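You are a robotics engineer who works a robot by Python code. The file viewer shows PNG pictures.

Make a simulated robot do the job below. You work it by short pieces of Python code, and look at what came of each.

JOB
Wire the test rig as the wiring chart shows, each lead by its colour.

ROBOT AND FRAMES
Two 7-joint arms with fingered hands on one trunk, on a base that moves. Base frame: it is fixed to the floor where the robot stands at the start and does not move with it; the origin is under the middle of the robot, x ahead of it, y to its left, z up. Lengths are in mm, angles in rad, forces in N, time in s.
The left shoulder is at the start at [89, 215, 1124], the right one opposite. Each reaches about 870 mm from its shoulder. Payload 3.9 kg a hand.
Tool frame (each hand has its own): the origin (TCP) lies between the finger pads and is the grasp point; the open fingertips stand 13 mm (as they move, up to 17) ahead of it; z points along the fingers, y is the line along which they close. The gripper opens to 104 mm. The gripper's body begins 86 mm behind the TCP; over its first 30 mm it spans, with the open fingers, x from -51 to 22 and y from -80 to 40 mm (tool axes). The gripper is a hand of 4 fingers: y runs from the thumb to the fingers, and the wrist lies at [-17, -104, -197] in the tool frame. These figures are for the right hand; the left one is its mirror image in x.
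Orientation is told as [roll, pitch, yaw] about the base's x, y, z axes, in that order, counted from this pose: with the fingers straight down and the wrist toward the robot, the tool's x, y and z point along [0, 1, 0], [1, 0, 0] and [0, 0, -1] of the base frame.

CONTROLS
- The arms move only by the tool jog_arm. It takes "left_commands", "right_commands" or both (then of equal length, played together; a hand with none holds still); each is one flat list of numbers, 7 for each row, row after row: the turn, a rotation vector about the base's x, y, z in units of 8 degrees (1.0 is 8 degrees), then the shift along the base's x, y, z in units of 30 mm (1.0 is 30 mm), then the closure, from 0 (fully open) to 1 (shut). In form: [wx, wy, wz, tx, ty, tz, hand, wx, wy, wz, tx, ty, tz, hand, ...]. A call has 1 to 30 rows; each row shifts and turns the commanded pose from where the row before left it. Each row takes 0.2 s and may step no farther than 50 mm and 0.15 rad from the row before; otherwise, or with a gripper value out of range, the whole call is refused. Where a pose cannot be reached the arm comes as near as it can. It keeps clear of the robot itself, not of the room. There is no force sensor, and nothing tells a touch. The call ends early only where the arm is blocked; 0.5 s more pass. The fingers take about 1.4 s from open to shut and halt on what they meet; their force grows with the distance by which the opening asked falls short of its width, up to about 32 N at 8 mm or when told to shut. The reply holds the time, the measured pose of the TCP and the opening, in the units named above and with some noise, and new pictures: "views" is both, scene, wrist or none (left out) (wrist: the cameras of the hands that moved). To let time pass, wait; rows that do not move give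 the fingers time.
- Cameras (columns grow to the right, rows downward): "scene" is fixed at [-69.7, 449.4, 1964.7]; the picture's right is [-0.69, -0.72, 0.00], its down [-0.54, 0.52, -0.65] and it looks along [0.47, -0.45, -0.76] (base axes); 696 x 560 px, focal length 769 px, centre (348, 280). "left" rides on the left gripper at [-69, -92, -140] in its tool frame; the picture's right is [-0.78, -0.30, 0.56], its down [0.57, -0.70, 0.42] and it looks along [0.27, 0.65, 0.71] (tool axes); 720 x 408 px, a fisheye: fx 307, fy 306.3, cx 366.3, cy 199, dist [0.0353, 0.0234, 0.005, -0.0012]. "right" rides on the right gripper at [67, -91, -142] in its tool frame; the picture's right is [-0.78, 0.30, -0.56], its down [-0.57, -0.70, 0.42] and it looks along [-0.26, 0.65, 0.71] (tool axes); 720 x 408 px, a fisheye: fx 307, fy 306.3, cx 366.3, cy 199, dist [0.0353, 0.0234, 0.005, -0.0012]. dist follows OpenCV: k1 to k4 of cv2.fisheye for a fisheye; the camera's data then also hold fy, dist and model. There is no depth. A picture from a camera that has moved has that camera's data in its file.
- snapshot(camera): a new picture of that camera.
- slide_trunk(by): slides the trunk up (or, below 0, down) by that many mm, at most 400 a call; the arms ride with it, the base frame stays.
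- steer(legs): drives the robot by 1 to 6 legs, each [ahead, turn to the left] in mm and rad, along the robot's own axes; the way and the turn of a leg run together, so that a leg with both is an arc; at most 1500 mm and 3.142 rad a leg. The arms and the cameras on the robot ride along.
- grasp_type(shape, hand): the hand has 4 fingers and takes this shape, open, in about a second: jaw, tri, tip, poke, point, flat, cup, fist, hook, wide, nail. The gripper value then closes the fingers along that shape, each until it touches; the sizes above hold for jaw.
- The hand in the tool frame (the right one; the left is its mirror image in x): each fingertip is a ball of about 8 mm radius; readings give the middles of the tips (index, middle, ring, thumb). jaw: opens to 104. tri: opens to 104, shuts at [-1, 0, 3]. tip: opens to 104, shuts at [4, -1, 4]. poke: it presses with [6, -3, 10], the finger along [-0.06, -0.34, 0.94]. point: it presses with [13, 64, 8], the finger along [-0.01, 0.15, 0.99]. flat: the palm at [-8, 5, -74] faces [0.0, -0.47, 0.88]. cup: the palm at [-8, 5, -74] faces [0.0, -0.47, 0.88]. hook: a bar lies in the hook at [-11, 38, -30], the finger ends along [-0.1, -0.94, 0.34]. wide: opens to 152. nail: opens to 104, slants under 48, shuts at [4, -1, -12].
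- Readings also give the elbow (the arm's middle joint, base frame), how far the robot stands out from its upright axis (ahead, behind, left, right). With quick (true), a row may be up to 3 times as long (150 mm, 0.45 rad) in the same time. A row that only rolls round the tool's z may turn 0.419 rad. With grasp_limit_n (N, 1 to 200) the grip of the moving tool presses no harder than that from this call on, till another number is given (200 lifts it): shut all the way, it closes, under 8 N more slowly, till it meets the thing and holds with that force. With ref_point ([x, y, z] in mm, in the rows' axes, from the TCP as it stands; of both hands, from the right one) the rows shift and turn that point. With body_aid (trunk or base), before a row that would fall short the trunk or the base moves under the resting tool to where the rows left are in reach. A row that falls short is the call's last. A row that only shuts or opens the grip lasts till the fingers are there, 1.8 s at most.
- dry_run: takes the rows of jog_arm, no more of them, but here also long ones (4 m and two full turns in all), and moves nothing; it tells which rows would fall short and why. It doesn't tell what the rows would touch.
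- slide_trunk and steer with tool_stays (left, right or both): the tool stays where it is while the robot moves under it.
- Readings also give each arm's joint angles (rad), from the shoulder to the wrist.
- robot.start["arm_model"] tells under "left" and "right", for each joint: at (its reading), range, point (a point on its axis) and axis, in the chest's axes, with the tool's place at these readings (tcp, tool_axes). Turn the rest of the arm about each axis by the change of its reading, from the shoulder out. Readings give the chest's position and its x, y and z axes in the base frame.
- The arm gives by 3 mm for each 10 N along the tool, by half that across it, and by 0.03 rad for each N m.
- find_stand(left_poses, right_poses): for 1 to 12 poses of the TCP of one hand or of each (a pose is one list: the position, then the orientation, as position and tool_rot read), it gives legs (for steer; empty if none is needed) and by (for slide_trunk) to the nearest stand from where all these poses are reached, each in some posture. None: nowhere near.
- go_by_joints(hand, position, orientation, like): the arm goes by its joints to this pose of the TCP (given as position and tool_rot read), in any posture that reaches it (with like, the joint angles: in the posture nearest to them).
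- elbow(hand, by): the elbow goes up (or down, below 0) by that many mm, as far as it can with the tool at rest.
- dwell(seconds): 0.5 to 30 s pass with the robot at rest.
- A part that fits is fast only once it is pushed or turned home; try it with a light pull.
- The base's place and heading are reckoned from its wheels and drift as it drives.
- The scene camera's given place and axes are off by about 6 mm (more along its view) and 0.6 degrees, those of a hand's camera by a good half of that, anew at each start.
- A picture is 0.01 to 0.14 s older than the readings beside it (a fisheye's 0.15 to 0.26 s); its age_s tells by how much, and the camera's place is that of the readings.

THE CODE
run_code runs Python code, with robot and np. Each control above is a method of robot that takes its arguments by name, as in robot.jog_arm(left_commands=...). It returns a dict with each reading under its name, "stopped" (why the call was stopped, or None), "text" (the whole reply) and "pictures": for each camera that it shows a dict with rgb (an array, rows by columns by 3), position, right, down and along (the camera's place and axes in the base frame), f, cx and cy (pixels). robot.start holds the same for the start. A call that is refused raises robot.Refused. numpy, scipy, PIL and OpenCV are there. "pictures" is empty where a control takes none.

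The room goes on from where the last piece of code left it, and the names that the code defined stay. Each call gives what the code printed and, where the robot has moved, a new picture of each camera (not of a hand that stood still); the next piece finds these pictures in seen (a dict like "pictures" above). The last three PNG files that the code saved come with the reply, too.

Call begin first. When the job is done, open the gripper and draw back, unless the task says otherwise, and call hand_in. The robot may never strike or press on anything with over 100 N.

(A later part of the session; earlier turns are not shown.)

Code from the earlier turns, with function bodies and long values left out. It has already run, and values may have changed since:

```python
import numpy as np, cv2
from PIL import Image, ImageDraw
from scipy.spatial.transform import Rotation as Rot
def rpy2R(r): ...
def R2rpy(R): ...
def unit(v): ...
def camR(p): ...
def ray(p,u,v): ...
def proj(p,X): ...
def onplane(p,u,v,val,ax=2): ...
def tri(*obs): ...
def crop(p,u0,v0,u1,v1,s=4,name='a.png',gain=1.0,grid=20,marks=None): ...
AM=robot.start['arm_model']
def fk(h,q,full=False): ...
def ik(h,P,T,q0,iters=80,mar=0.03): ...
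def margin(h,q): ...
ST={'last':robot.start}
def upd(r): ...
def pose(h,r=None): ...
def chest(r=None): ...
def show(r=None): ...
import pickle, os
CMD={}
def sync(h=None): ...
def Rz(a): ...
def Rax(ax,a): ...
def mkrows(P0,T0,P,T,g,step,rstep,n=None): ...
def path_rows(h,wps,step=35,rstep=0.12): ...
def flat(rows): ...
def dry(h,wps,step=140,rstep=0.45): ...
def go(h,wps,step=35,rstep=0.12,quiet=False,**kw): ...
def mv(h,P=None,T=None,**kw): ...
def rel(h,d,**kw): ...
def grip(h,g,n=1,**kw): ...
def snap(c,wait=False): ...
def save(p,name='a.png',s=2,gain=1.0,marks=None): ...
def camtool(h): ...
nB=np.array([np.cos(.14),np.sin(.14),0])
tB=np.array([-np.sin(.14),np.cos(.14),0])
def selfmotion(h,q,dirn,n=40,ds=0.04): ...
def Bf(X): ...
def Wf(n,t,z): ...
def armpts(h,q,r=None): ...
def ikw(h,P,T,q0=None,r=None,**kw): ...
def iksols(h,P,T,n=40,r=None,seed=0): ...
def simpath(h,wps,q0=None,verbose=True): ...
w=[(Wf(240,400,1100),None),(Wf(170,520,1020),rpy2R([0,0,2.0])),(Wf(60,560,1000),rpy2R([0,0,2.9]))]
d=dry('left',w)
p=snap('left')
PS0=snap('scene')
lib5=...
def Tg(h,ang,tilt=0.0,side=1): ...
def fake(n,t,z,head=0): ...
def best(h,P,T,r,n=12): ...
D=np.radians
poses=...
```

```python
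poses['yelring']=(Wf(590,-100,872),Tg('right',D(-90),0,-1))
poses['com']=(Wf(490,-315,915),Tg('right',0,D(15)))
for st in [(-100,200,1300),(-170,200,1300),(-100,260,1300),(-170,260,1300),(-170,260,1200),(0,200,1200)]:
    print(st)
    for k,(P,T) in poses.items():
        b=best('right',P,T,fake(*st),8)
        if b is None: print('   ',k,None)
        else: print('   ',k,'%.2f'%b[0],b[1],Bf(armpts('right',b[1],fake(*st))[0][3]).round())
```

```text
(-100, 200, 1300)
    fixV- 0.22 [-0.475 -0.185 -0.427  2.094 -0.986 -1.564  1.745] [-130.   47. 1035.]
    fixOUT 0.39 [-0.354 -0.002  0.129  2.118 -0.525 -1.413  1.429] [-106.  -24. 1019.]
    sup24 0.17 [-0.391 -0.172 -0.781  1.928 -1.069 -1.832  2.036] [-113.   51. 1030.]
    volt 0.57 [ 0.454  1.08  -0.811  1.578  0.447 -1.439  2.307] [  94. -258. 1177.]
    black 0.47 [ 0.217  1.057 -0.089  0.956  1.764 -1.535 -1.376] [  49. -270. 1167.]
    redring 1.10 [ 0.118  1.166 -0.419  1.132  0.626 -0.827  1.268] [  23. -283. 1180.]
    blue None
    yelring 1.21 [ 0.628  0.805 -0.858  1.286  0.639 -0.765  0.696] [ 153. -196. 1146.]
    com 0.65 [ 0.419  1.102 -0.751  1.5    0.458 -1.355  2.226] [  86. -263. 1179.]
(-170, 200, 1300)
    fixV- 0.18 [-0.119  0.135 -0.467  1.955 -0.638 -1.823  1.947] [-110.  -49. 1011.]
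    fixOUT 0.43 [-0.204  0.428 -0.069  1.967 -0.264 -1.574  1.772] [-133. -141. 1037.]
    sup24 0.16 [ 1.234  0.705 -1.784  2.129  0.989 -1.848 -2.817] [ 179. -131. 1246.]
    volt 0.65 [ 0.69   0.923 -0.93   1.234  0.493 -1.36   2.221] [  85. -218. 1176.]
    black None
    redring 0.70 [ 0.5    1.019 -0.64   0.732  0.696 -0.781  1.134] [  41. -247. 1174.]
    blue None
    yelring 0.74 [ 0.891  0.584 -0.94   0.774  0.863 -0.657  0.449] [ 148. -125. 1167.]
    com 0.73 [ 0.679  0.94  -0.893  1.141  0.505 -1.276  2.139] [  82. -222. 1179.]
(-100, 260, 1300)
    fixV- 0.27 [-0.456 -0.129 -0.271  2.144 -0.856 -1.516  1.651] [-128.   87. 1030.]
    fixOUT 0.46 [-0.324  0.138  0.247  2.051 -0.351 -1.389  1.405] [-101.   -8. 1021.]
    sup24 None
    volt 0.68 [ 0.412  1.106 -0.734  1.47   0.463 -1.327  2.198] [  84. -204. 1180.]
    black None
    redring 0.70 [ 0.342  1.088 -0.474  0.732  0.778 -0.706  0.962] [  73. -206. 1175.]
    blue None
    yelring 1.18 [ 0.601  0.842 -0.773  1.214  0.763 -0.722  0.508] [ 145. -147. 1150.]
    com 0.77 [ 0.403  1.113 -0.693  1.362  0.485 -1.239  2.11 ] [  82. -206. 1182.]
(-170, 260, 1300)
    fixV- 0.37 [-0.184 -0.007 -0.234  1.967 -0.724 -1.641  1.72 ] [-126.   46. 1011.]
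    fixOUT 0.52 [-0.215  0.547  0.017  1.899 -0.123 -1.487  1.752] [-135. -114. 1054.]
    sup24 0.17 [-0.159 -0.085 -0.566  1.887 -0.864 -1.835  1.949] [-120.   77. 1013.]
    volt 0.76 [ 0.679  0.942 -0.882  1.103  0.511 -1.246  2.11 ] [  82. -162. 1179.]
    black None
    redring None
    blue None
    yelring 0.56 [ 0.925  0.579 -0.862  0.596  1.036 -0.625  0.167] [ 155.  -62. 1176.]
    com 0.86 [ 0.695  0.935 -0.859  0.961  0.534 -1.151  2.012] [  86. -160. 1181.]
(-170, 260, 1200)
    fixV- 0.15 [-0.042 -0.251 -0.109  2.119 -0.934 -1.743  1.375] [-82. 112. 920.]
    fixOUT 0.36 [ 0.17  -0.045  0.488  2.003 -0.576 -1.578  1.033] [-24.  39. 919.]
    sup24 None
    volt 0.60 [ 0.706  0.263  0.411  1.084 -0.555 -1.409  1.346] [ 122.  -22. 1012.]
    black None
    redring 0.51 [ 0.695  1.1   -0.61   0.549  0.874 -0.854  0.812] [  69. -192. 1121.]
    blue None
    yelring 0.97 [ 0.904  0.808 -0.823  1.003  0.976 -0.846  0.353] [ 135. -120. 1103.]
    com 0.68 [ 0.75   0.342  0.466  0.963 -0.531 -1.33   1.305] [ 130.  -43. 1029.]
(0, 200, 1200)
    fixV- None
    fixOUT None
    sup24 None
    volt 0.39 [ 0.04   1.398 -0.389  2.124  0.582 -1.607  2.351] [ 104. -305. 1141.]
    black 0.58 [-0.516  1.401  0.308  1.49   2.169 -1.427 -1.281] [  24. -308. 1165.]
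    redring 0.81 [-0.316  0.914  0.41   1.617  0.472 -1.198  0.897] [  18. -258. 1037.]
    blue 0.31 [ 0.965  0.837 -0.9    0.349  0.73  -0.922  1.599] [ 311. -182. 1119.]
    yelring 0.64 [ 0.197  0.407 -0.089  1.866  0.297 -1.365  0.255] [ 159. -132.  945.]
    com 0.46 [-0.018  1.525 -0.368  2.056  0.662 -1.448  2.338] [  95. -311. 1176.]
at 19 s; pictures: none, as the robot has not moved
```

```python
def Ti(tilt=D(15),roll=D(30),ang=0.0):
    a=np.cos(ang)*nB+np.sin(ang)*tB
    return Rax(a,roll)@Tg('right',ang,tilt)
print(Bf(Ti().T), Bf(Ti()@np.array([-17,-104,-197])))
poses.update({'fixV-':(Wf(275,-50,910),Ti()),'fixOUT':(Wf(275,-250,910),Ti()),'sup24':(Wf(260,85,915),Ti())})
for st in [(-100,150,1300),(-170,150,1300),(-100,150,1380),(0,150,1245)]:
    print(st)
    for k,(P,T) in poses.items():
        b=best('right',P,T,fake(*st),8)
        if b is None: print('   ',k,None)
        else: print('   ',k,'%.2f'%b[0],b[1],Bf(armpts('right',b[1],fake(*st))[0][3]).round())
```

```text
[[ 0.966 -0.129  0.224]
 [-0.    -0.866 -0.5  ]
 [ 0.259  0.483 -0.837]] [-67.408  -2.877 212.983]
(-100, 150, 1300)
    fixV- 0.16 [-0.348  0.351 -0.467  2.354 -0.059 -1.761  2.172] [-111. -157. 1033.]
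    fixOUT 0.30 [-0.32   0.155  0.242  2.212  0.153 -1.707  1.501] [ -99. -123. 1022.]
    sup24 None
    volt 0.48 [ 0.508  1.042 -0.885  1.641  0.442 -1.529  2.392] [ 108. -299. 1173.]
    black 0.54 [ 0.053  1.019  0.003  1.252  1.721 -1.469 -1.208] [  12. -319. 1151.]
    redring 1.09 [ 0.026  1.199 -0.415  1.344  0.543 -0.915  1.44 ] [   3. -338. 1185.]
    blue None
    yelring 1.16 [ 0.669  0.76  -0.933  1.316  0.56  -0.806  0.829] [ 164. -233. 1144.]
    com 0.56 [ 0.459  1.077 -0.818  1.586  0.446 -1.448  2.316] [  95. -307. 1177.]
(-170, 150, 1300)
    fixV- 0.24 [ 0.181  1.017 -0.787  2.276  0.548 -1.557  2.763] [ -34. -305. 1138.]
    fixOUT 0.44 [-0.245  0.726 -0.008  2.077  0.531 -1.547  1.972] [-140. -264. 1085.]
    sup24 0.17 [ 1.136  0.935 -1.702  2.273  0.823 -1.377 -2.829] [ 144. -243. 1251.]
    volt 0.56 [ 0.718  0.887 -0.978  1.305  0.487 -1.445  2.304] [  93. -258. 1174.]
    black 0.51 [ 0.412  0.954 -0.179  0.888  1.672 -1.501 -1.287] [  28. -296. 1160.]
    redring 1.01 [ 0.365  1.091 -0.622  1.045  0.597 -0.899  1.351] [   7. -314. 1174.]
    blue None
    yelring 0.80 [ 0.902  0.55  -1.004  0.834  0.767 -0.684  0.616] [ 151. -164. 1164.]
    com 0.64 [ 0.692  0.92  -0.934  1.242  0.492 -1.368  2.23 ] [  86. -267. 1176.]
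(-100, 150, 1380)
    fixV- 0.27 [-0.112  0.917 -0.828  2.222  0.227 -1.418  2.733] [ -40. -289. 1186.]
    fixOUT 0.49 [-0.401  0.254  0.123  2.028  0.191 -1.438  1.609] [-124. -145. 1114.]
    sup24 0.16 [ 0.016  0.54  -1.058  2.113  0.022 -1.672  2.837] [ -11. -199. 1119.]
    volt 0.61 [ 0.427  0.84  -0.845  1.4    0.265 -1.402  2.364] [ 104. -264. 1202.]
    black 0.56 [ 0.2    0.855 -0.044  0.935  1.581 -1.447 -1.406] [  52. -287. 1200.]
    redring 1.03 [ 0.14   1.019 -0.538  1.06   0.432 -0.761  1.455] [  30. -309. 1221.]
    blue None
    yelring 0.98 [ 0.659  0.598 -0.985  1.02   0.496 -0.615  0.82 ] [ 169. -193. 1198.]
    com 0.68 [ 0.37   0.831 -0.718  1.331  0.228 -1.329  2.252] [  92. -265. 1197.]
(0, 150, 1245)
    fixV- None
    fixOUT None
    sup24 None
    volt 0.38 [ 0.224  1.348 -0.7    2.13   0.514 -1.631  2.516] [ 132. -348. 1172.]
    black 0.53 [-0.451  1.093  0.358  1.667  1.849 -1.475 -1.137] [   1. -332. 1131.]
    redring 0.80 [-0.332  0.763  0.346  1.71   0.306 -1.198  0.966] [   7. -278. 1049.]
    blue 0.65 [ 0.791  0.886 -0.859  0.681  0.597 -1.02   1.841] [ 278. -255. 1136.]
    yelring 0.69 [ 0.182  0.466 -0.299  1.819  0.24  -1.236  0.454] [ 153. -192.  993.]
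    com 0.44 [ 0.127  1.409 -0.603  2.074  0.537 -1.519  2.451] [ 115. -354. 1186.]
at 19 s; pictures: none, as the robot has not moved
```

```python
r_=upd(robot.steer(legs=[[-300,0],[0,0.6],[270,0],[0,-0.6]])); sync(); show()
print(Bf(chest()[0]))
```

```text
left [-106.6, 707.9, 1001.3] [0.001, -0.001, 2.892] w 103.7 jaw q [1.258, 2.487, -1.843, 2.08, -1.707, 1.618, -0.567] elb [-290.2, 574.8, 1369.3]
right [354.0, -178.4, 1182.4] [-0.009, 0.005, 0.574] w 98.1 nail q [0.309, 0.991, 0.421, 2.112, 1.319, -1.815, 0.028] elb [46.3, -300.7, 1118.8]
t 25.9 base [-184.5, 136.9, 0.132] chest [-181.6, 137.5, 1249.2]
[-160.636  161.496 1249.2  ]
at 26 s; pictures: scene, right, left
```

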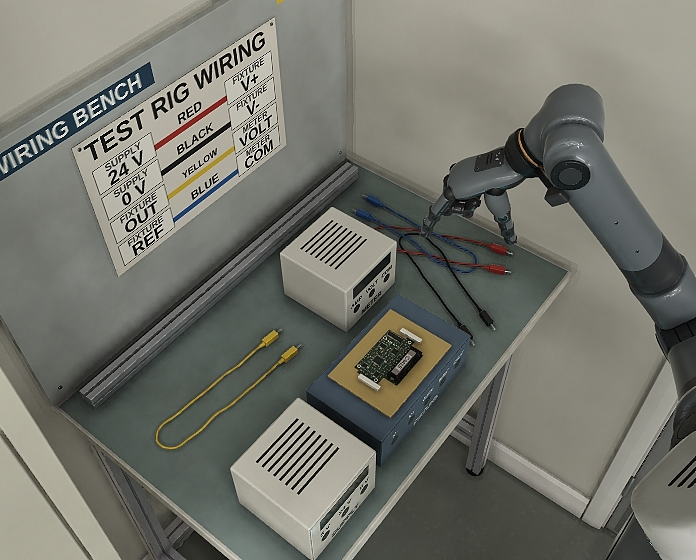

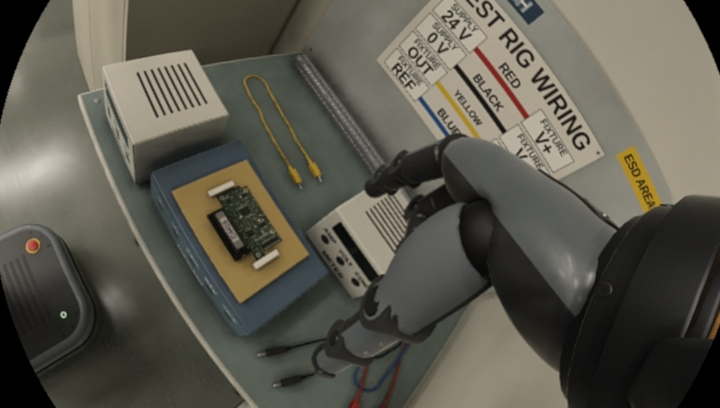

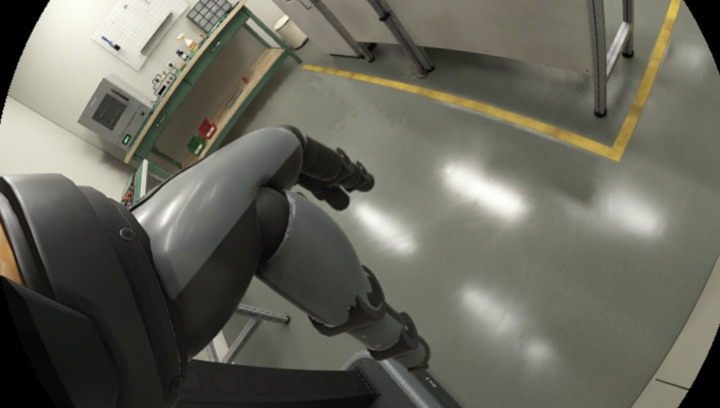

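```python
lib6=r'''
OBS={'bench':([250,-580,820],[800,225,866]),'fix':([303,-272,860],[452,-22,942]),'pcb':([335,-215,900],[420,-80,962]),'sup':([288,5,860],[432,160,977]),'met':([510,-342,860],[655,-196,977]),
'wall':([-2000,-900,0],[2000,-583,3000]),'back':([778,-900,0],[1200,400,3000]),'rail':([725,-560,860],[780,200,905]),'cab':([368,352,0],[1200,1500,3000])}
HS=[(-17,-104,-197,72),(-17,-68,-148,50),(-13,-35,-115,38),(-30,5,-90,24),(2,5,-90,24),(-36,30,-72,15),(10,30,-72,15),(67,-91,-145,26),(45,-85,-148,22),(0,-35,-70,22),(-38,28,-32,13),(-12,30,-28,13),(-30,-6,-52,11)]
def hspheres(h,P,T,fing=True):
    S=np.array(HS,float)
    if h=='left': S[:,0]*=-1
    tips=np.array(ST['last'][h+'_fingertips'])
    S=np.vstack([S,np.c_[tips,np.full(4,9.)]]) if fing else S
    return np.c_[S[:,:3]@T.T+P,S[:,3]]
def aspheres(h,q,r=None):
    pts=armpts(h,q,r)[0]; o=[]
    for a,b,ra,rb in[(pts[2],pts[3],65,72),(pts[3],pts[4],72,58),(pts[4],pts[5],55,52)]:
        for u in np.linspace(0,1,5): o.append(np.r_[a+(b-a)*u,ra+(rb-ra)*u])
    return np.array(o)
def clear(S):
    B=Bf(S[:,:3]); bst=(1e9,None,None)
    for k,(lo,hi) in OBS.items():
        d=np.linalg.norm(np.maximum(0,np.maximum(np.array(lo)-B,B-np.array(hi))),axis=1)-S[:,3]
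        i=d.argmin()
        if d[i]<bst[0]: bst=(round(float(d[i]),1),k,int(i))
    return bst
def check(h,wps,q0=None,verbose=True,fing=True):
    q=np.array(ST['last'][h+'_joint angles'] if q0 is None else q0); P0,T0=CMD[h]; o='left' if h=='right' else 'right'
    So=np.vstack([hspheres(o,*pose(o)),aspheres(o,ST['last'][o+'_joint angles'])]); res=[]
    for P,T in wps:
        P=P0 if P is None else np.array(P,float); T=T0 if T is None else T
        w=Rot.from_matrix(T@T0.T).as_rotvec(); n=int(max(2,np.linalg.norm(P-P0)/20,np.linalg.norm(w)/0.08))
        ch=(1e9,);ca=(1e9,);co=1e9;worst=0
        for i in range(1,n+1):
            Pi=P0+(P-P0)*i/n; Ti_=Rot.from_rotvec(w*i/n).as_matrix()@T0
            q,e=ikw(h,Pi,Ti_,q); worst=max(worst,e)
            Sh=hspheres(h,Pi,Ti_,fing); Sa=aspheres(h,q)
            ch=min(ch,clear(Sh)); ca=min(ca,clear(Sa)); S=np.vstack([Sh,Sa])
            co=min(co,(np.linalg.norm(S[:,None,:3]-So[None,:,:3],axis=2)-S[:,None,3]-So[None,:,3]).min())
        P0,T0=P,T; res.append((ch[0],ca[0],co,worst))
        if verbose: print('chk',Bf(P).round(),'hand',ch,'arm',ca,'other %.0f'%co,'e %.3f'%worst,'q',q.round(2))
    ST['qsim']=q
    return np.array(res)
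def safe(h,wps,minc=8,fing=True,**kw):
    c=check(h,wps,fing=fing)
    rows,_=path_rows(h,wps,70,0.3)
    if len(rows)>30: rows,_=path_rows(h,wps,140,0.45)
    d=robot.dry_run(**{h+'_commands':flat(rows)})
    if 'every row is in reach' not in d['text']: print('NOT MOVED:',d['text'][:400]); return False
    if c[:,0].min()<minc or c[:,1].min()<15 or c[:,2].min()<5: print('NOT MOVED: clearance'); return False
    return go(h,wps,**kw)
CT={h:camtool(h) for h in('left','right')}
def lookpose(h,C,X,uv,roll):
    p0=robot.start['pictures'][h]; dc=camR(p0).T@ray(p0,*uv)[1]; dt=CT[h][1]@dc
    d=unit(np.array(X)-np.array(C)); up=np.array([0,0,1.])
    def fr(a,b):
        b=unit(b-a*(a@b)); return np.array([a,b,np.cross(a,b)]).T
    T=Rax(d,roll)@fr(d,-up)@fr(dt,np.array([0,0,1.])).T
    return np.array(C)-T@CT[h][0],T
'''
open('lib6.py','w').write(lib6); exec(lib6)
r_=upd(robot.grasp_type(shape='fist',hand='left')); sync(); print(r_['left_fingertips'])
for roll in (-0.6,-0.3,0,0.3,0.6):
    P,T=lookpose('left',Wf(90,110,1030),Wf(290,60,915),(480,170),roll)
    b=best('left',P,T,None,6)
    print(roll,Bf(P),R2rpy(T),clear(hspheres('left',P,T)),b)
```

```text
[[-7.6, -6.5, -52.3], [11.2, -8.8, -50.1], [29.9, -11.1, -55.0], [-24.0, 20.5, -20.1]]
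-0.6 [213.947 140.897 901.677] [-0.585 -0.24   0.544] (44.4, 'bench', 10) (np.float64(0.27909356200606483), array([ 1.905,  0.1  , -2.148,  2.187, -2.583,  1.583,  0.259]))
-0.3 [226.983 152.279 919.4  ] [-0.349 -0.376  0.325] (35.3, 'sup', 11) (np.float64(0.2828438909863724), array([ 1.986,  0.155, -2.142,  2.23 , -2.569,  1.556, -0.04 ]))
0 [239.966 156.838 939.997] [-0.076 -0.454  0.067] (20.4, 'sup', 11) (np.float64(0.19063920201021567), array([ 1.895,  0.362, -2.046,  2.287, -2.672,  1.606, -0.545]))
0.3 [251.737 154.168 961.628] [ 0.216 -0.463 -0.209] (19.9, 'sup', 11) (np.float64(0.2249783517531152), array([ 1.974,  0.384, -2.014,  2.288, -2.628,  1.564, -0.858]))
0.6 [261.243 144.506 982.362] [ 0.496 -0.401 -0.474] (27.4, 'sup', 16) (np.float64(0.2193232344523559), array([ 1.94 ,  0.452, -1.92 ,  2.283, -2.643,  1.567, -1.276]))
at 27 s; pictures: scene, left
```

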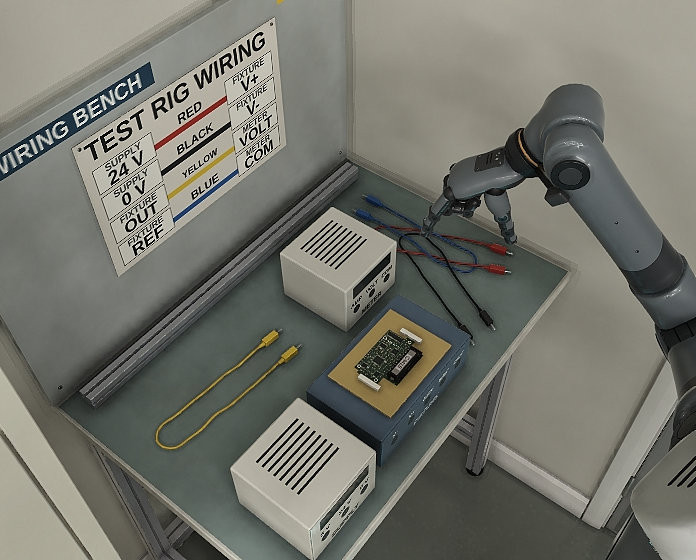

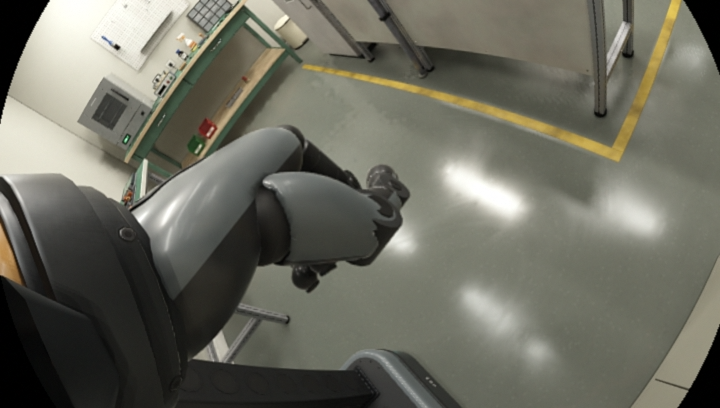

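```python
r_=upd(robot.steer(legs=[[-120,0]])); sync(); print(Bf(chest()[0]), Bf(pose('left')[0]))
P,T=lookpose('left',Wf(70,170,1040),Wf(290,60,915),(480,170),0)
w=[(Wf(120,520,1000),rpy2R([0,0,1.4])),(Wf(200,330,1000),rpy2R([0,-0.2,0.4])),(P,T)]
safe('left',w)
```

```text
[-282.188  161.76  1248.6  ] [-126.659  716.484 1001.3  ]
chk [ 120.  520. 1000.] hand (186.0, 'cab', 7) arm (244.0, 'cab', 14) other 457 e 0.000 q [ 1.4   1.8  -1.59  2.29 -2.06  1.55 -1.01]
chk [ 200.  330. 1000.] hand (135.1, 'cab', 11) arm (247.5, 'cab', 14) other 372 e 0.000 q [ 1.47  1.36 -1.57  2.34 -2.45  1.34 -1.36]
chk [230. 182. 955.] hand (41.3, 'sup', 11) arm (217.3, 'sup', 14) other 279 e 0.021 q [ 2.39 -0.07 -2.54  2.14 -2.83  1.12  0.14]
NOT MOVED: left hand would fall short: row 12 (row 12: the arm would meet the robot's body; short by 20.0 mm and 0.087 rad; another posture of the arm reaches the last pose; with body_aid the robot looks for a place from which the rows are in reach)
left fingertips at the last pose, as now bent (base frame): [[170.0, 212.0, 1001.0], [171.0, 231.0, 1000.0], [170.0, 251.0, 1002.0], [202.0, 191.0, 981.0]]
at 29 s; pictures: scene, right, left
```

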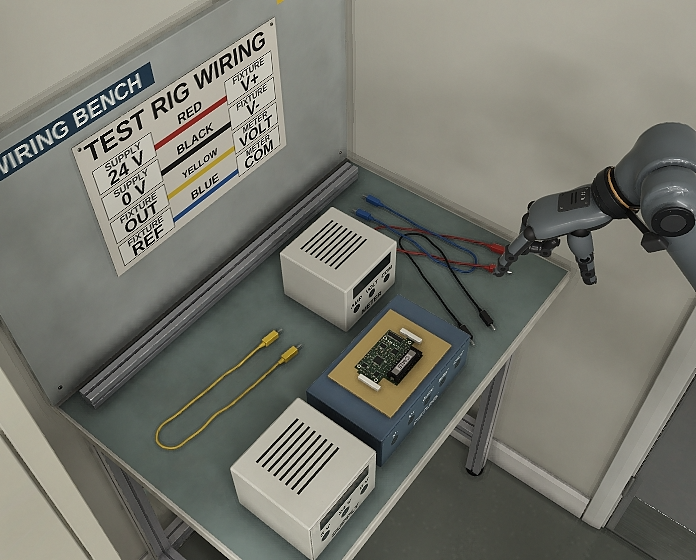

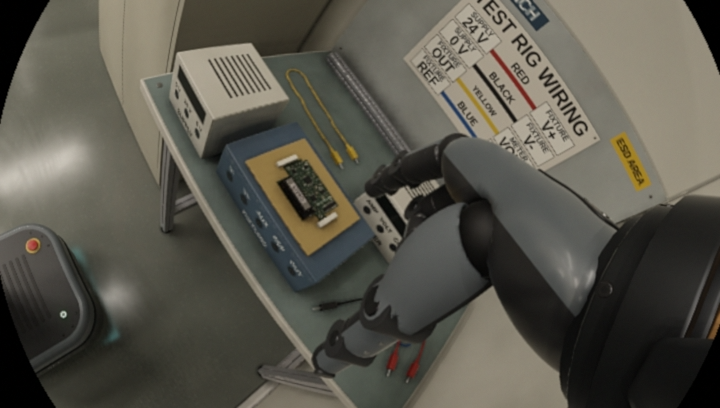

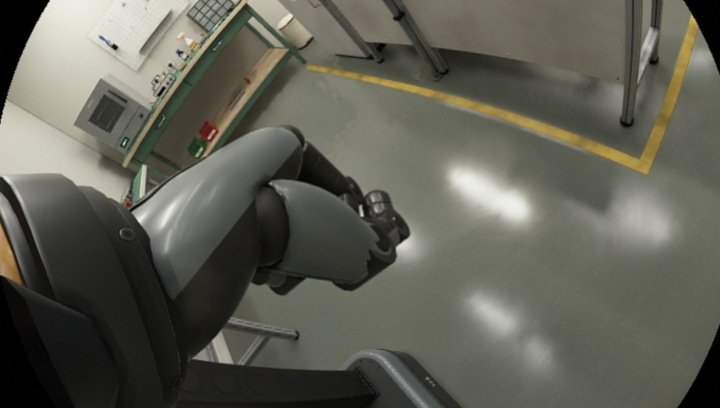

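```python
safe('left',[(Wf(120,520,1000),rpy2R([0,0,1.4])),(Wf(230,330,1000),rpy2R([0,-0.3,0.3]))])
r_=upd(robot.elbow(hand='left',by=-220)); sync('left'); show()
if safe('left',[(P,T)]):
    p=snap('left',True); save(p,'a.png',2,1.1)
```

```text
chk [ 120.  520. 1000.] hand (186.0, 'cab', 7) arm (244.0, 'cab', 14) other 457 e 0.000 q [ 1.4   1.8  -1.59  2.29 -2.06  1.55 -1.01]
chk [ 230.  330. 1000.] hand (107.0, 'cab', 11) arm (246.1, 'cab', 14) other 389 e 0.000 q [ 1.46  1.37 -1.59  2.32 -2.6   1.25 -1.39]
left at [ 180.2  356.7 1000.2] err [-1.5   -2.166  0.2  ] rerr [0.005 0.002 0.004] w 0.0 q [1.459, 1.358, -1.587, 2.32, -2.595, 1.26, -1.384]
left [181.3, 357.6, 999.2] [0.001, -0.299, 0.294] w 0.0 fist q [0.332, 1.014, -0.405, 2.334, -2.826, 1.445, -2.073] elb [-185.7, 596.8, 1106.0]
right [233.4, -195.1, 1182.0] [-0.008, 0.006, 0.573] w 98.1 nail q [0.309, 0.995, 0.421, 2.112, 1.321, -1.815, 0.03] elb [-75.4, -322.2, 1118.6]
t 36.4 base [-297.9, 120.6, 0.136] chest [-302.2, 122.1, 1248.3]
chk [230. 182. 955.] hand (41.3, 'sup', 11) arm (217.2, 'sup', 14) other 278 e 0.018 q [ 2.39 -0.08 -2.54  2.14 -2.83  1.12  0.14]
NOT MOVED: left hand would fall short: row 3 (row 3: the arm would meet the robot's body; short by 24.0 mm and 0.087 rad; another posture of the arm reaches the last pose; with body_aid the robot looks for a place from which the rows are in reach)
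left fingertips at the last pose, as now bent (base frame): [[170.0, 213.0, 1002.0], [171.0, 232.0, 1001.0], [170.0, 252.0, 1003.0], [202.0, 192.0, 981.0]]
at 36 s; pictures: scene, left
```

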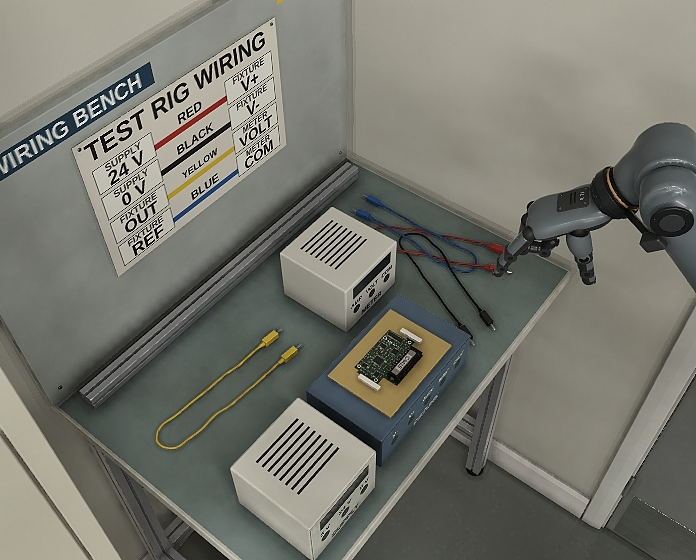

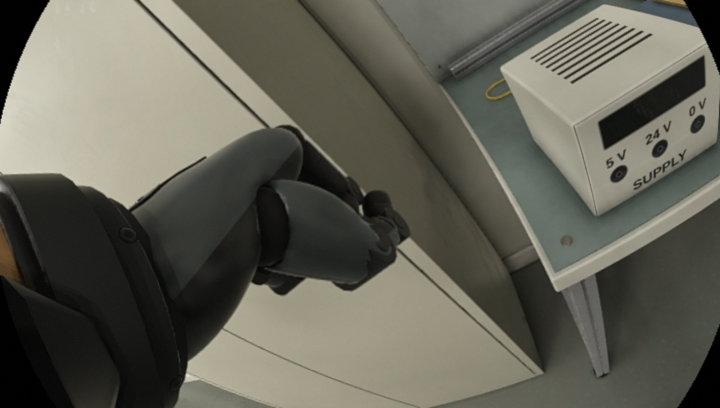

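```python
lib7=r'''
def relax(h,P,T,q,r=None):
    """IK near q, pushed away from the joint limits"""
    rg=np.array(AM[h]['range']); q,e=ikw(h,P,T,q,r,iters=40)
    return q,e
def findlook(h,C,X,uvs=None,rolls=np.arange(-1.8,1.81,0.3),minc=20,top=4):
    uvs=uvs or ([(480,170),(520,260),(450,110)] if h=='left' else [(250,170),(210,260),(280,110)])
    o='left' if h=='right' else 'right'
    So=np.vstack([hspheres(o,*pose(o)),aspheres(o,ST['last'][o+'_joint angles'])])
    q0=np.array(ST['last'][h+'_joint angles']); out=[]
    for uv in uvs:
        for ro in rolls:
            P,T=lookpose(h,C,X,uv,ro); S=hspheres(h,P,T); c=clear(S)
            if c[0]<minc: continue
            q,e=ikw(h,P,T,q0,iters=40,mar=0.15)
            if e>3e-3: continue
            S=np.vstack([S,aspheres(h,q)]); co=(np.linalg.norm(S[:,None,:3]-So[None,:,:3],axis=2)-S[:,None,3]-So[None,:,3]).min()
            if co<15 or clear(S)[0]<minc: continue
            out.append((min(margin(h,q),0.45)-0.1*np.abs(q-q0).max(),uv,round(ro,2),P,T,q,c,co))
    out.sort(key=lambda a:-a[0])
    for a in out[:top]: print('%.2f'%a[0],a[1],a[2],Bf(a[3]).round(),R2rpy(a[4]).round(2),a[5].round(2),a[6],round(a[7]))
    return [(a[3],a[4]) for a in out]
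'''
open('lib7.py','w').write(lib7); exec(lib7)
L1=findlook('left',Wf(100,220,1030),Wf(290,60,915))
print()
L2=findlook('left',Wf(120,20,1030),Wf(300,-80,915))
```

```text
0.36 (450, 110) -0.9 [185. 167. 880.] [-0.8   0.04  0.13] [ 0.18  0.81 -0.64  1.91 -2.32  0.57 -2.16] (24.0, 'bench', 10) 400
0.36 (450, 110) -1.2 [167. 145. 880.] [-1.    0.22  0.23] [ 0.07  0.71 -0.6   1.9  -2.27  0.55 -2.05] (43.7, 'bench', 11) 400
0.36 (450, 110) -1.5 [152. 122. 887.] [-1.19  0.42  0.29] [-0.04  0.59 -0.56  1.9  -2.24  0.55 -1.93] (63.0, 'bench', 6) 401
0.36 (450, 110) -1.8 [142.  99. 902.] [-1.4   0.63  0.32] [-0.13  0.48 -0.54  1.91 -2.23  0.54 -1.77] (75.8, 'bench', 6) 384

0.13 (450, 110) 1.5 [ 297.  -17. 1024.] [ 1.18  0.16 -1.1 ] [ 1.84  0.19 -1.72  1.47 -2.59  1.12 -2.72] (47.2, 'sup', 16) 131
0.11 (450, 110) 1.2 [ 299.    6. 1007.] [ 0.97 -0.   -0.97] [ 1.72  0.29 -1.63  1.52 -2.61  1.13 -2.55] (27.2, 'sup', 16) 159
0.10 (480, 170) 1.5 [ 286.  -51. 1022.] [ 1.12  0.09 -1.3 ] [ 1.99  0.17 -1.85  1.5  -2.59  0.86 -2.5 ] (70.7, 'fix', 16) 113
0.10 (480, 170) 1.8 [ 275.  -73. 1024.] [ 1.26  0.31 -1.42] [ 2.06  0.07 -1.9   1.45 -2.54  0.82 -2.73] (73.3, 'fix', 16) 112
at 36 s; pictures: none, as the robot has not moved
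```

```python
CAL=[]
if safe('left',[(Wf(160,280,950),None),L1[1]]):
    p=snap('left',True); CAL.append(p); save(p,'a.png',2,1.1)
    L2=findlook('left',Wf(130,40,1010),Wf(300,-90,915))
    if safe('left',[L2[0]]):
        p=snap('left',True); CAL.append(p); save(p,'b.png',2,1.1)
```

```text
chk [160. 280. 950.] hand (126.1, 'cab', 11) arm (265.3, 'cab', 14) other 321 e 0.000 q [ 1.11  1.15 -1.41  2.43 -2.83  1.56 -1.34]
chk [167. 145. 880.] hand (43.7, 'bench', 11) arm (184.0, 'bench', 14) other 326 e 0.000 q [ 0.74  1.06 -1.28  2.01 -2.83  0.39 -0.87]
left at [145.4 165.8 879.8] err [ 0.263 -0.838  0.257] rerr [0.001 0.01  0.005] w 0.0 q [0.634, 1.044, -1.166, 1.99, -2.697, 0.391, -1.075]
0.04 (450, 110) 1.2 [ 306.   -1. 1003.] [ 1.02 -0.08 -1.12] [ 1.93  0.24 -1.89  1.57 -2.69  0.96 -2.22] (26.9, 'sup', 16) 163
0.04 (450, 110) 1.5 [ 300.  -22. 1020.] [ 1.24  0.09 -1.24] [ 2.02  0.14 -1.94  1.55 -2.69  0.98 -2.39] (46.8, 'sup', 16) 137
0.03 (450, 110) -1.8 [179. -80. 884.] [-1.41  0.62  0.35] [-0.05 -0.17 -0.54  1.48 -2.71  0.53 -1.81] (37.6, 'bench', 6) 280
0.02 (450, 110) 1.8 [ 288.  -46. 1031.] [ 1.44  0.28 -1.33] [ 2.1   0.03 -1.98  1.52 -2.69  1.   -2.56] (65.7, 'sup', 16) 126
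chk [ 306.   -1. 1003.] hand (3.0, 'sup', 10) arm (161.5, 'sup', 14) other 163 e 0.000 q [ 1.7   0.34 -1.68  1.6  -2.8   1.02 -2.47]
NOT MOVED: clearance
at 40 s; pictures: scene, left, a.png
```

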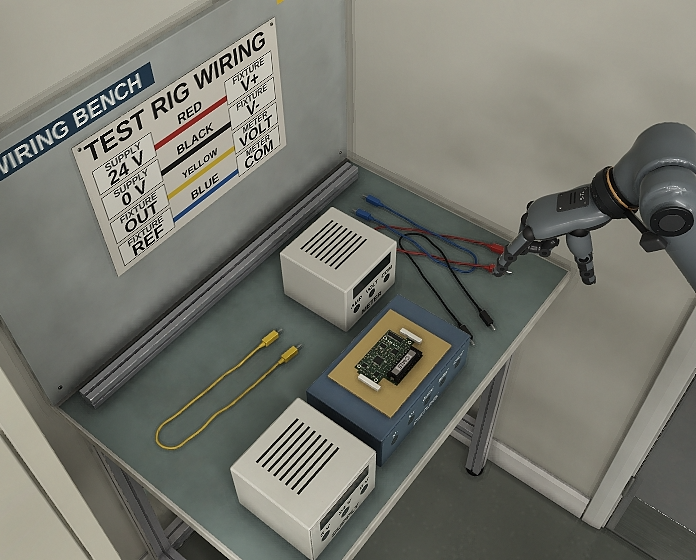

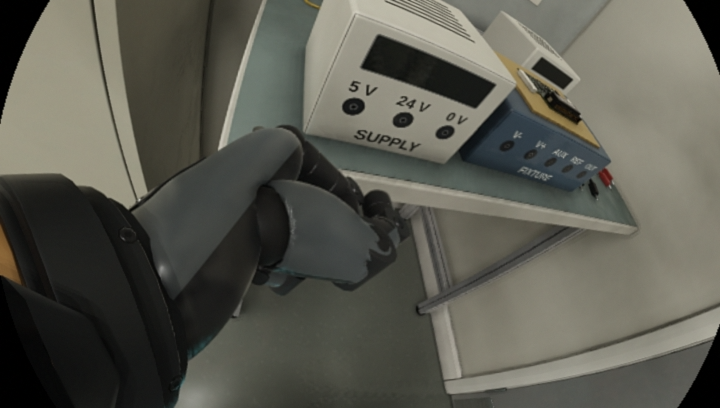

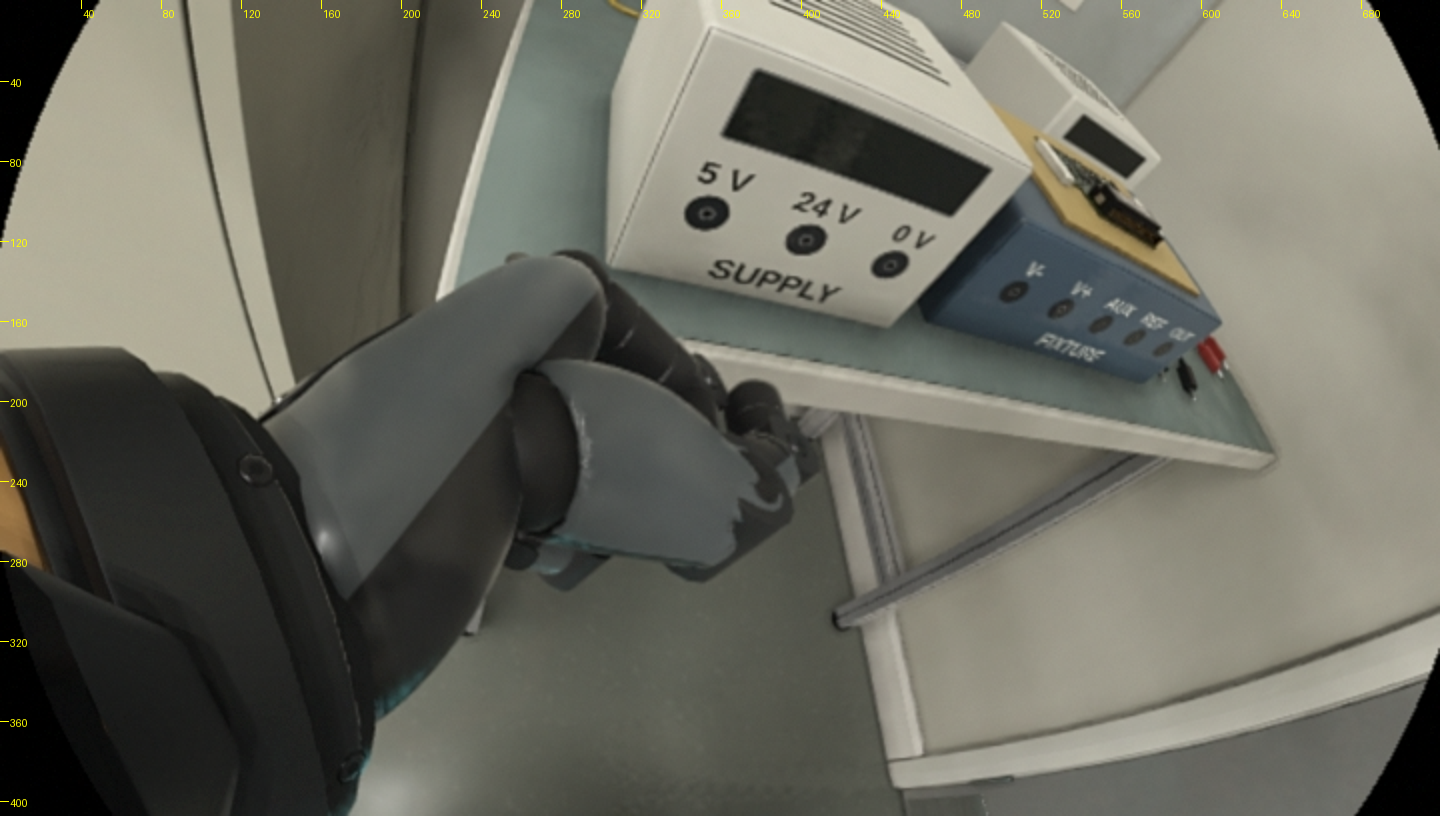

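```python
for i in range(6):
    if i%2: upd(robot.dwell(seconds=0.5))
    p=snap('left'); P,T=p['left_pose']
    print(p['position'],p['along'],P,T.T@(p['position']-P),Rot.from_matrix(CT['left'][1].T@T.T@camR(p)).as_rotvec(),p['base'],ST['last']['time'])
print(repr(p['position']),p['along'].tolist())
print(open('now.json').read()[:1500]); print(os.listdir('pics')[-10:])
```

```text
[  68.4  230.2 1031.2] [ 0.582 -0.329 -0.744] [145.  165.8 879.9] [ -68.262  -92.748 -140.16 ] [-0.001 -0.001  0.002] [-297.9, 120.6, 0.136] 39.8
[  68.3  230.2 1031.2] [ 0.582 -0.328 -0.744] [144.9 165.8 879.8] [ -68.343  -92.771 -140.213] [-0.001 -0.002  0.002] [-297.9, 120.6, 0.136] 40.3
[  68.3  230.2 1031.2] [ 0.582 -0.328 -0.744] [144.9 165.8 879.8] [ -68.343  -92.771 -140.213] [-0.001 -0.002  0.002] [-297.9, 120.6, 0.136] 40.3
[  68.3  230.1 1031.2] [ 0.582 -0.328 -0.744] [145.  165.8 879.9] [ -68.278  -92.866 -140.083] [-0.001 -0.002  0.002] [-297.9, 120.6, 0.136] 40.8
[  68.3  230.1 1031.2] [ 0.582 -0.328 -0.744] [145.  165.8 879.9] [ -68.278  -92.866 -140.083] [-0.001 -0.002  0.002] [-297.9, 120.6, 0.136] 40.8
[  68.3  230.1 1031.2] [ 0.582 -0.328 -0.744] [145.  165.8 879.9] [ -68.278  -92.866 -140.083] [-0.001 -0.002  0.002] [-297.9, 120.6, 0.136] 41.4
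array([  68.3,  230.1, 1031.2]) [0.582, -0.3284, -0.744]
{"scene": "pics/051_scene", "right": "pics/051_right", "left": "pics/051_left"}
['035_scene.png', '001_scene.json', '060_left.png', '000_right.json', '008_right.png', '031_right.json', '019_scene.png', '012_scene.json', '045_right.png', '017_right.png']
at 41 s; pictures: scene
```

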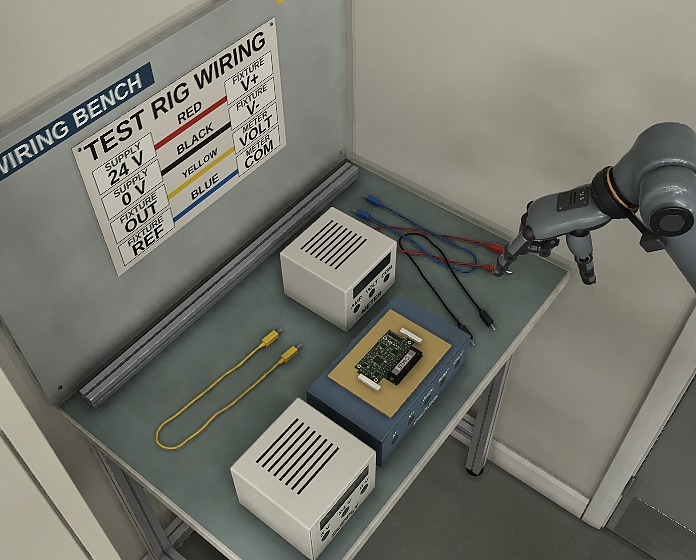

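```python
def lookat(h,C,X,uvs=None,rolls=np.arange(-1.8,1.81,0.3),minc=20,tries=6,pathc=12):
    L=findlook(h,C,X,uvs,rolls,minc,top=0)
    for P,T in L[:tries]:
        c=check(h,[(P,T)],verbose=False)
        if c[:,0].min()<pathc or c[:,1].min()<15 or c[:,2].min()<10 or c[:,3].max()>0.01: continue
        rows,_=path_rows(h,[(P,T)],70,0.3); d=robot.dry_run(**{h+'_commands':flat(rows)})
        if 'every row is in reach' not in d['text']: continue
        if go(h,[(P,T)],quiet=True): 
            p=snap(h,True); print('view',p['id'],Bf(p['position']).round(),'q',np.round(p[h+'_q'],2)); return p
        raise RuntimeError('stopped')
    print('no view for',Bf(C),len(L)); return None
for C,X,uv,ro in [((130,120,1000),(290,20,915),(480,120),[-1.8,-1.5,-1.2]),((130,60,980),(300,-60,915),(450,110),[-1.8,-1.5,-2.1]),
    ((140,0,990),(300,-130,915),(470,100),[-1.8,-2.1,-1.5]),((100,150,1000),(300,0,915),(560,200),[-1.8,-1.5,-1.2,-0.9]),
    ((80,260,960),(300,0,915),(420,70),[-1.5,-1.2,-0.9,-0.6]),((120,300,1060),(300,0,915),(540,260),[-0.9,-0.6,-0.3,0]),
    ((130,250,1080),(300,0,915),(480,150),[0.3,0.6,0.9])]:
    p=lookat('left',Wf(*C),Wf(*X),[uv],ro)
    if p: CAL.append(p)
def sheet(ps,name='a.png',cols=2,s=1):
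    W,H=720,408; im=Image.new('RGB',(W*cols,H*((len(ps)+cols-1)//cols)))
    for i,p in enumerate(ps):
        t=Image.fromarray(p['rgb']); ImageDraw.Draw(t).text((5,5),str(p['id']),fill=(255,255,0)); im.paste(t,((i%cols)*W,(i//cols)*H))
    im.save(name)
sheet(CAL)
```

```text
no view for [ 130.  120. 1000.] 0
view 11 [129.  61. 981.] q [ 0.15  0.07 -0.72  1.4  -2.74  0.26 -1.41]
left at [ 194.3 -108.7  889.1] err [-0.867 12.856 -2.509] rerr [ 0.04  -0.044 -0.002] w 0.0 q [0.175, -0.113, -0.73, 1.297, -2.745, 0.325, -1.208]
time: 45.1
left_position: [194.3, -108.7, 889.1]
left_tool_rot: [-1.7, 0.824, 0.243]
left_grip_width: 0.0
left_shape: fist
left_fingertips: [[-7.9, -4.9, -54.8], [11.4, -8.1, -55.9], [29.6, -9.9, -61.7], [-20.4, 16.2, -19.2]]
left_joint angles: [0.175, -0.113, -0.73, 1.297, -2.745, 0.325, -1.208]
left_elbow: [-185.4, 306.7, 973.8]
left hand out of reach, approached as far as the arm can: row 4 (row 4: the arm would meet the robot's body; short by 15.0 mm and 0.07 rad)
right_position: [233.5, -19
Traceback (most recent call last):
  File "code27", line 17, in <module>
    p=lookat('left',Wf(*C),Wf(*X),[uv],ro)
  File "code27", line 11, in lookat
    raise RuntimeError('stopped')
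RuntimeError: stopped
at 45 s; pictures: scene, left
```

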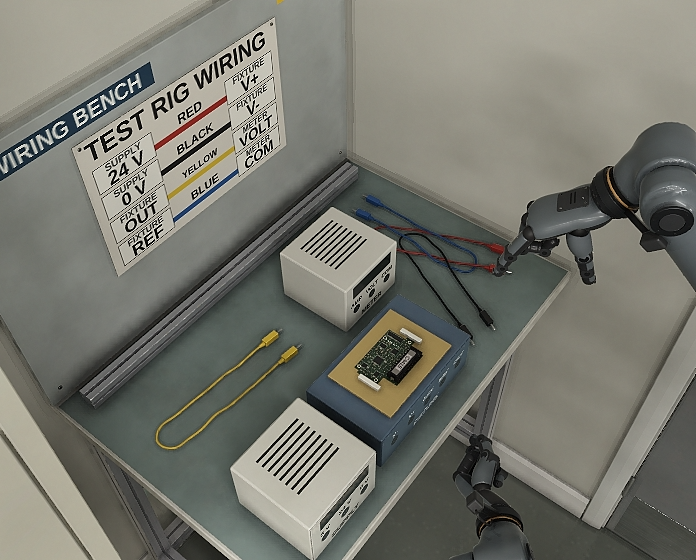

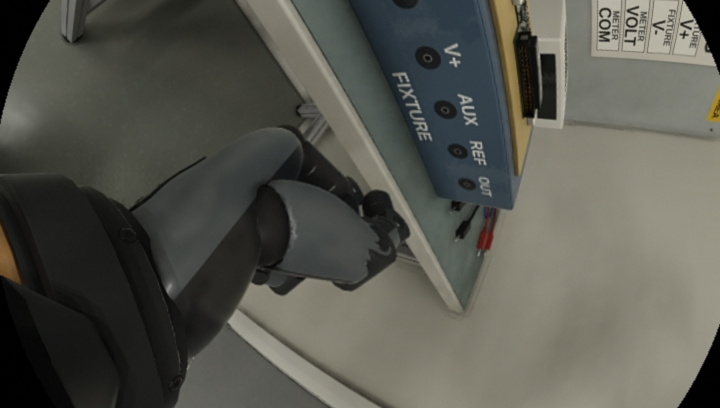

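```python
sync('left'); p=snap('left',True); CAL.append(p)
def lookat(h,C,X,uvs=None,rolls=np.arange(-1.8,1.81,0.3),minc=20,tries=6,pathc=12):
    L=findlook(h,C,X,uvs,rolls,minc,top=0)
    for P,T in L[:tries]:
        c=check(h,[(P,T)],verbose=False)
        if c[:,0].min()<pathc or c[:,1].min()<15 or c[:,2].min()<10 or c[:,3].max()>0.01: continue
        rows,_=path_rows(h,[(P,T)]); d=robot.dry_run(**{h+'_commands':flat(rows[:30])})
        if 'every row is in reach' not in d['text']: continue
        if go(h,[(P,T)],quiet=True): 
            p=snap(h,True); print('view',p['id'],Bf(p['position']).round(),'q',np.round(p[h+'_q'],2)); return p
        raise RuntimeError('stopped')
    print('no view for',Bf(C),len(L)); return None
def sheet(ps,name='a.png',cols=2,s=1):
    W,H=720,408; im=Image.new('RGB',(W*cols,H*((len(ps)+cols-1)//cols)))
    for i,p in enumerate(ps):
        t=Image.fromarray(p['rgb']); ImageDraw.Draw(t).text((5,5),str(p['id']),fill=(255,255,0)); im.paste(t,((i%cols)*W,(i//cols)*H))
    im.save(name)
rel('left',-20*nB+60*tB)
for C,X,uv,ro in [((80,150,1000),(300,0,915),(520,170),[-1.8,-1.5,-1.2,-0.9]),
    ((80,260,960),(300,0,915),(420,70),[-1.5,-1.2,-0.9,-0.6]),((120,300,1060),(300,0,915),(540,260),[-0.9,-0.6,-0.3,0]),
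    ((130,250,1080),(300,0,915),(480,150),[0.3,0.6,0.9]),((130,200,1120),(300,0,915),(470,250),[0.9,1.2,1.5])]:
    p=lookat('left',Wf(*C),Wf(*X),[uv],ro)
    if p: CAL.append(p)
sheet(CAL)
```

```text
left at [168.4 -50.2 887.9] err [ 2.277  1.878 -1.2  ] rerr [ 0.003  0.001 -0.002] w 0.0 q [0.106, 0.099, -0.777, 1.525, -2.684, 0.361, -1.154]
left at [185.4 148.  869.3] err [3.088 1.209 0.583] rerr [ 0.008  0.007 -0.002] w 0.0 q [-0.37, -0.066, -0.318, 1.887, -2.864, 0.483, -2.491]
view 13 [  82.  149. 1001.] q [-0.37 -0.07 -0.32  1.89 -2.87  0.48 -2.49]
no view for [ 80. 260. 960.] 1
left at [242.4 270.2 999.9] err [1.751 3.762 1.112] rerr [-0.    -0.001  0.005] w 0.0 q [0.504, 1.206, -0.874, 1.84, -2.199, -0.161, -2.388]
view 14 [ 121.  302. 1060.] q [ 0.5   1.2  -0.87  1.84 -2.2  -0.16 -2.39]
view 15 [ 131.  251. 1080.] q [ 1.4   1.21 -1.57  1.9  -2.29  0.18 -2.54]
left at [ 230.3  104.8 1064.5] err [1.209 3.557 0.35 ] rerr [ 0.002 -0.008  0.005] w 0.0 q [2.18, 0.773, -2.11, 1.857, -2.306, -0.059, -2.73]
view 16 [ 130.  203. 1120.] q [ 2.18  0.77 -2.11  1.86 -2.3  -0.06 -2.73]
at 57 s; pictures: scene, left, a.png
```

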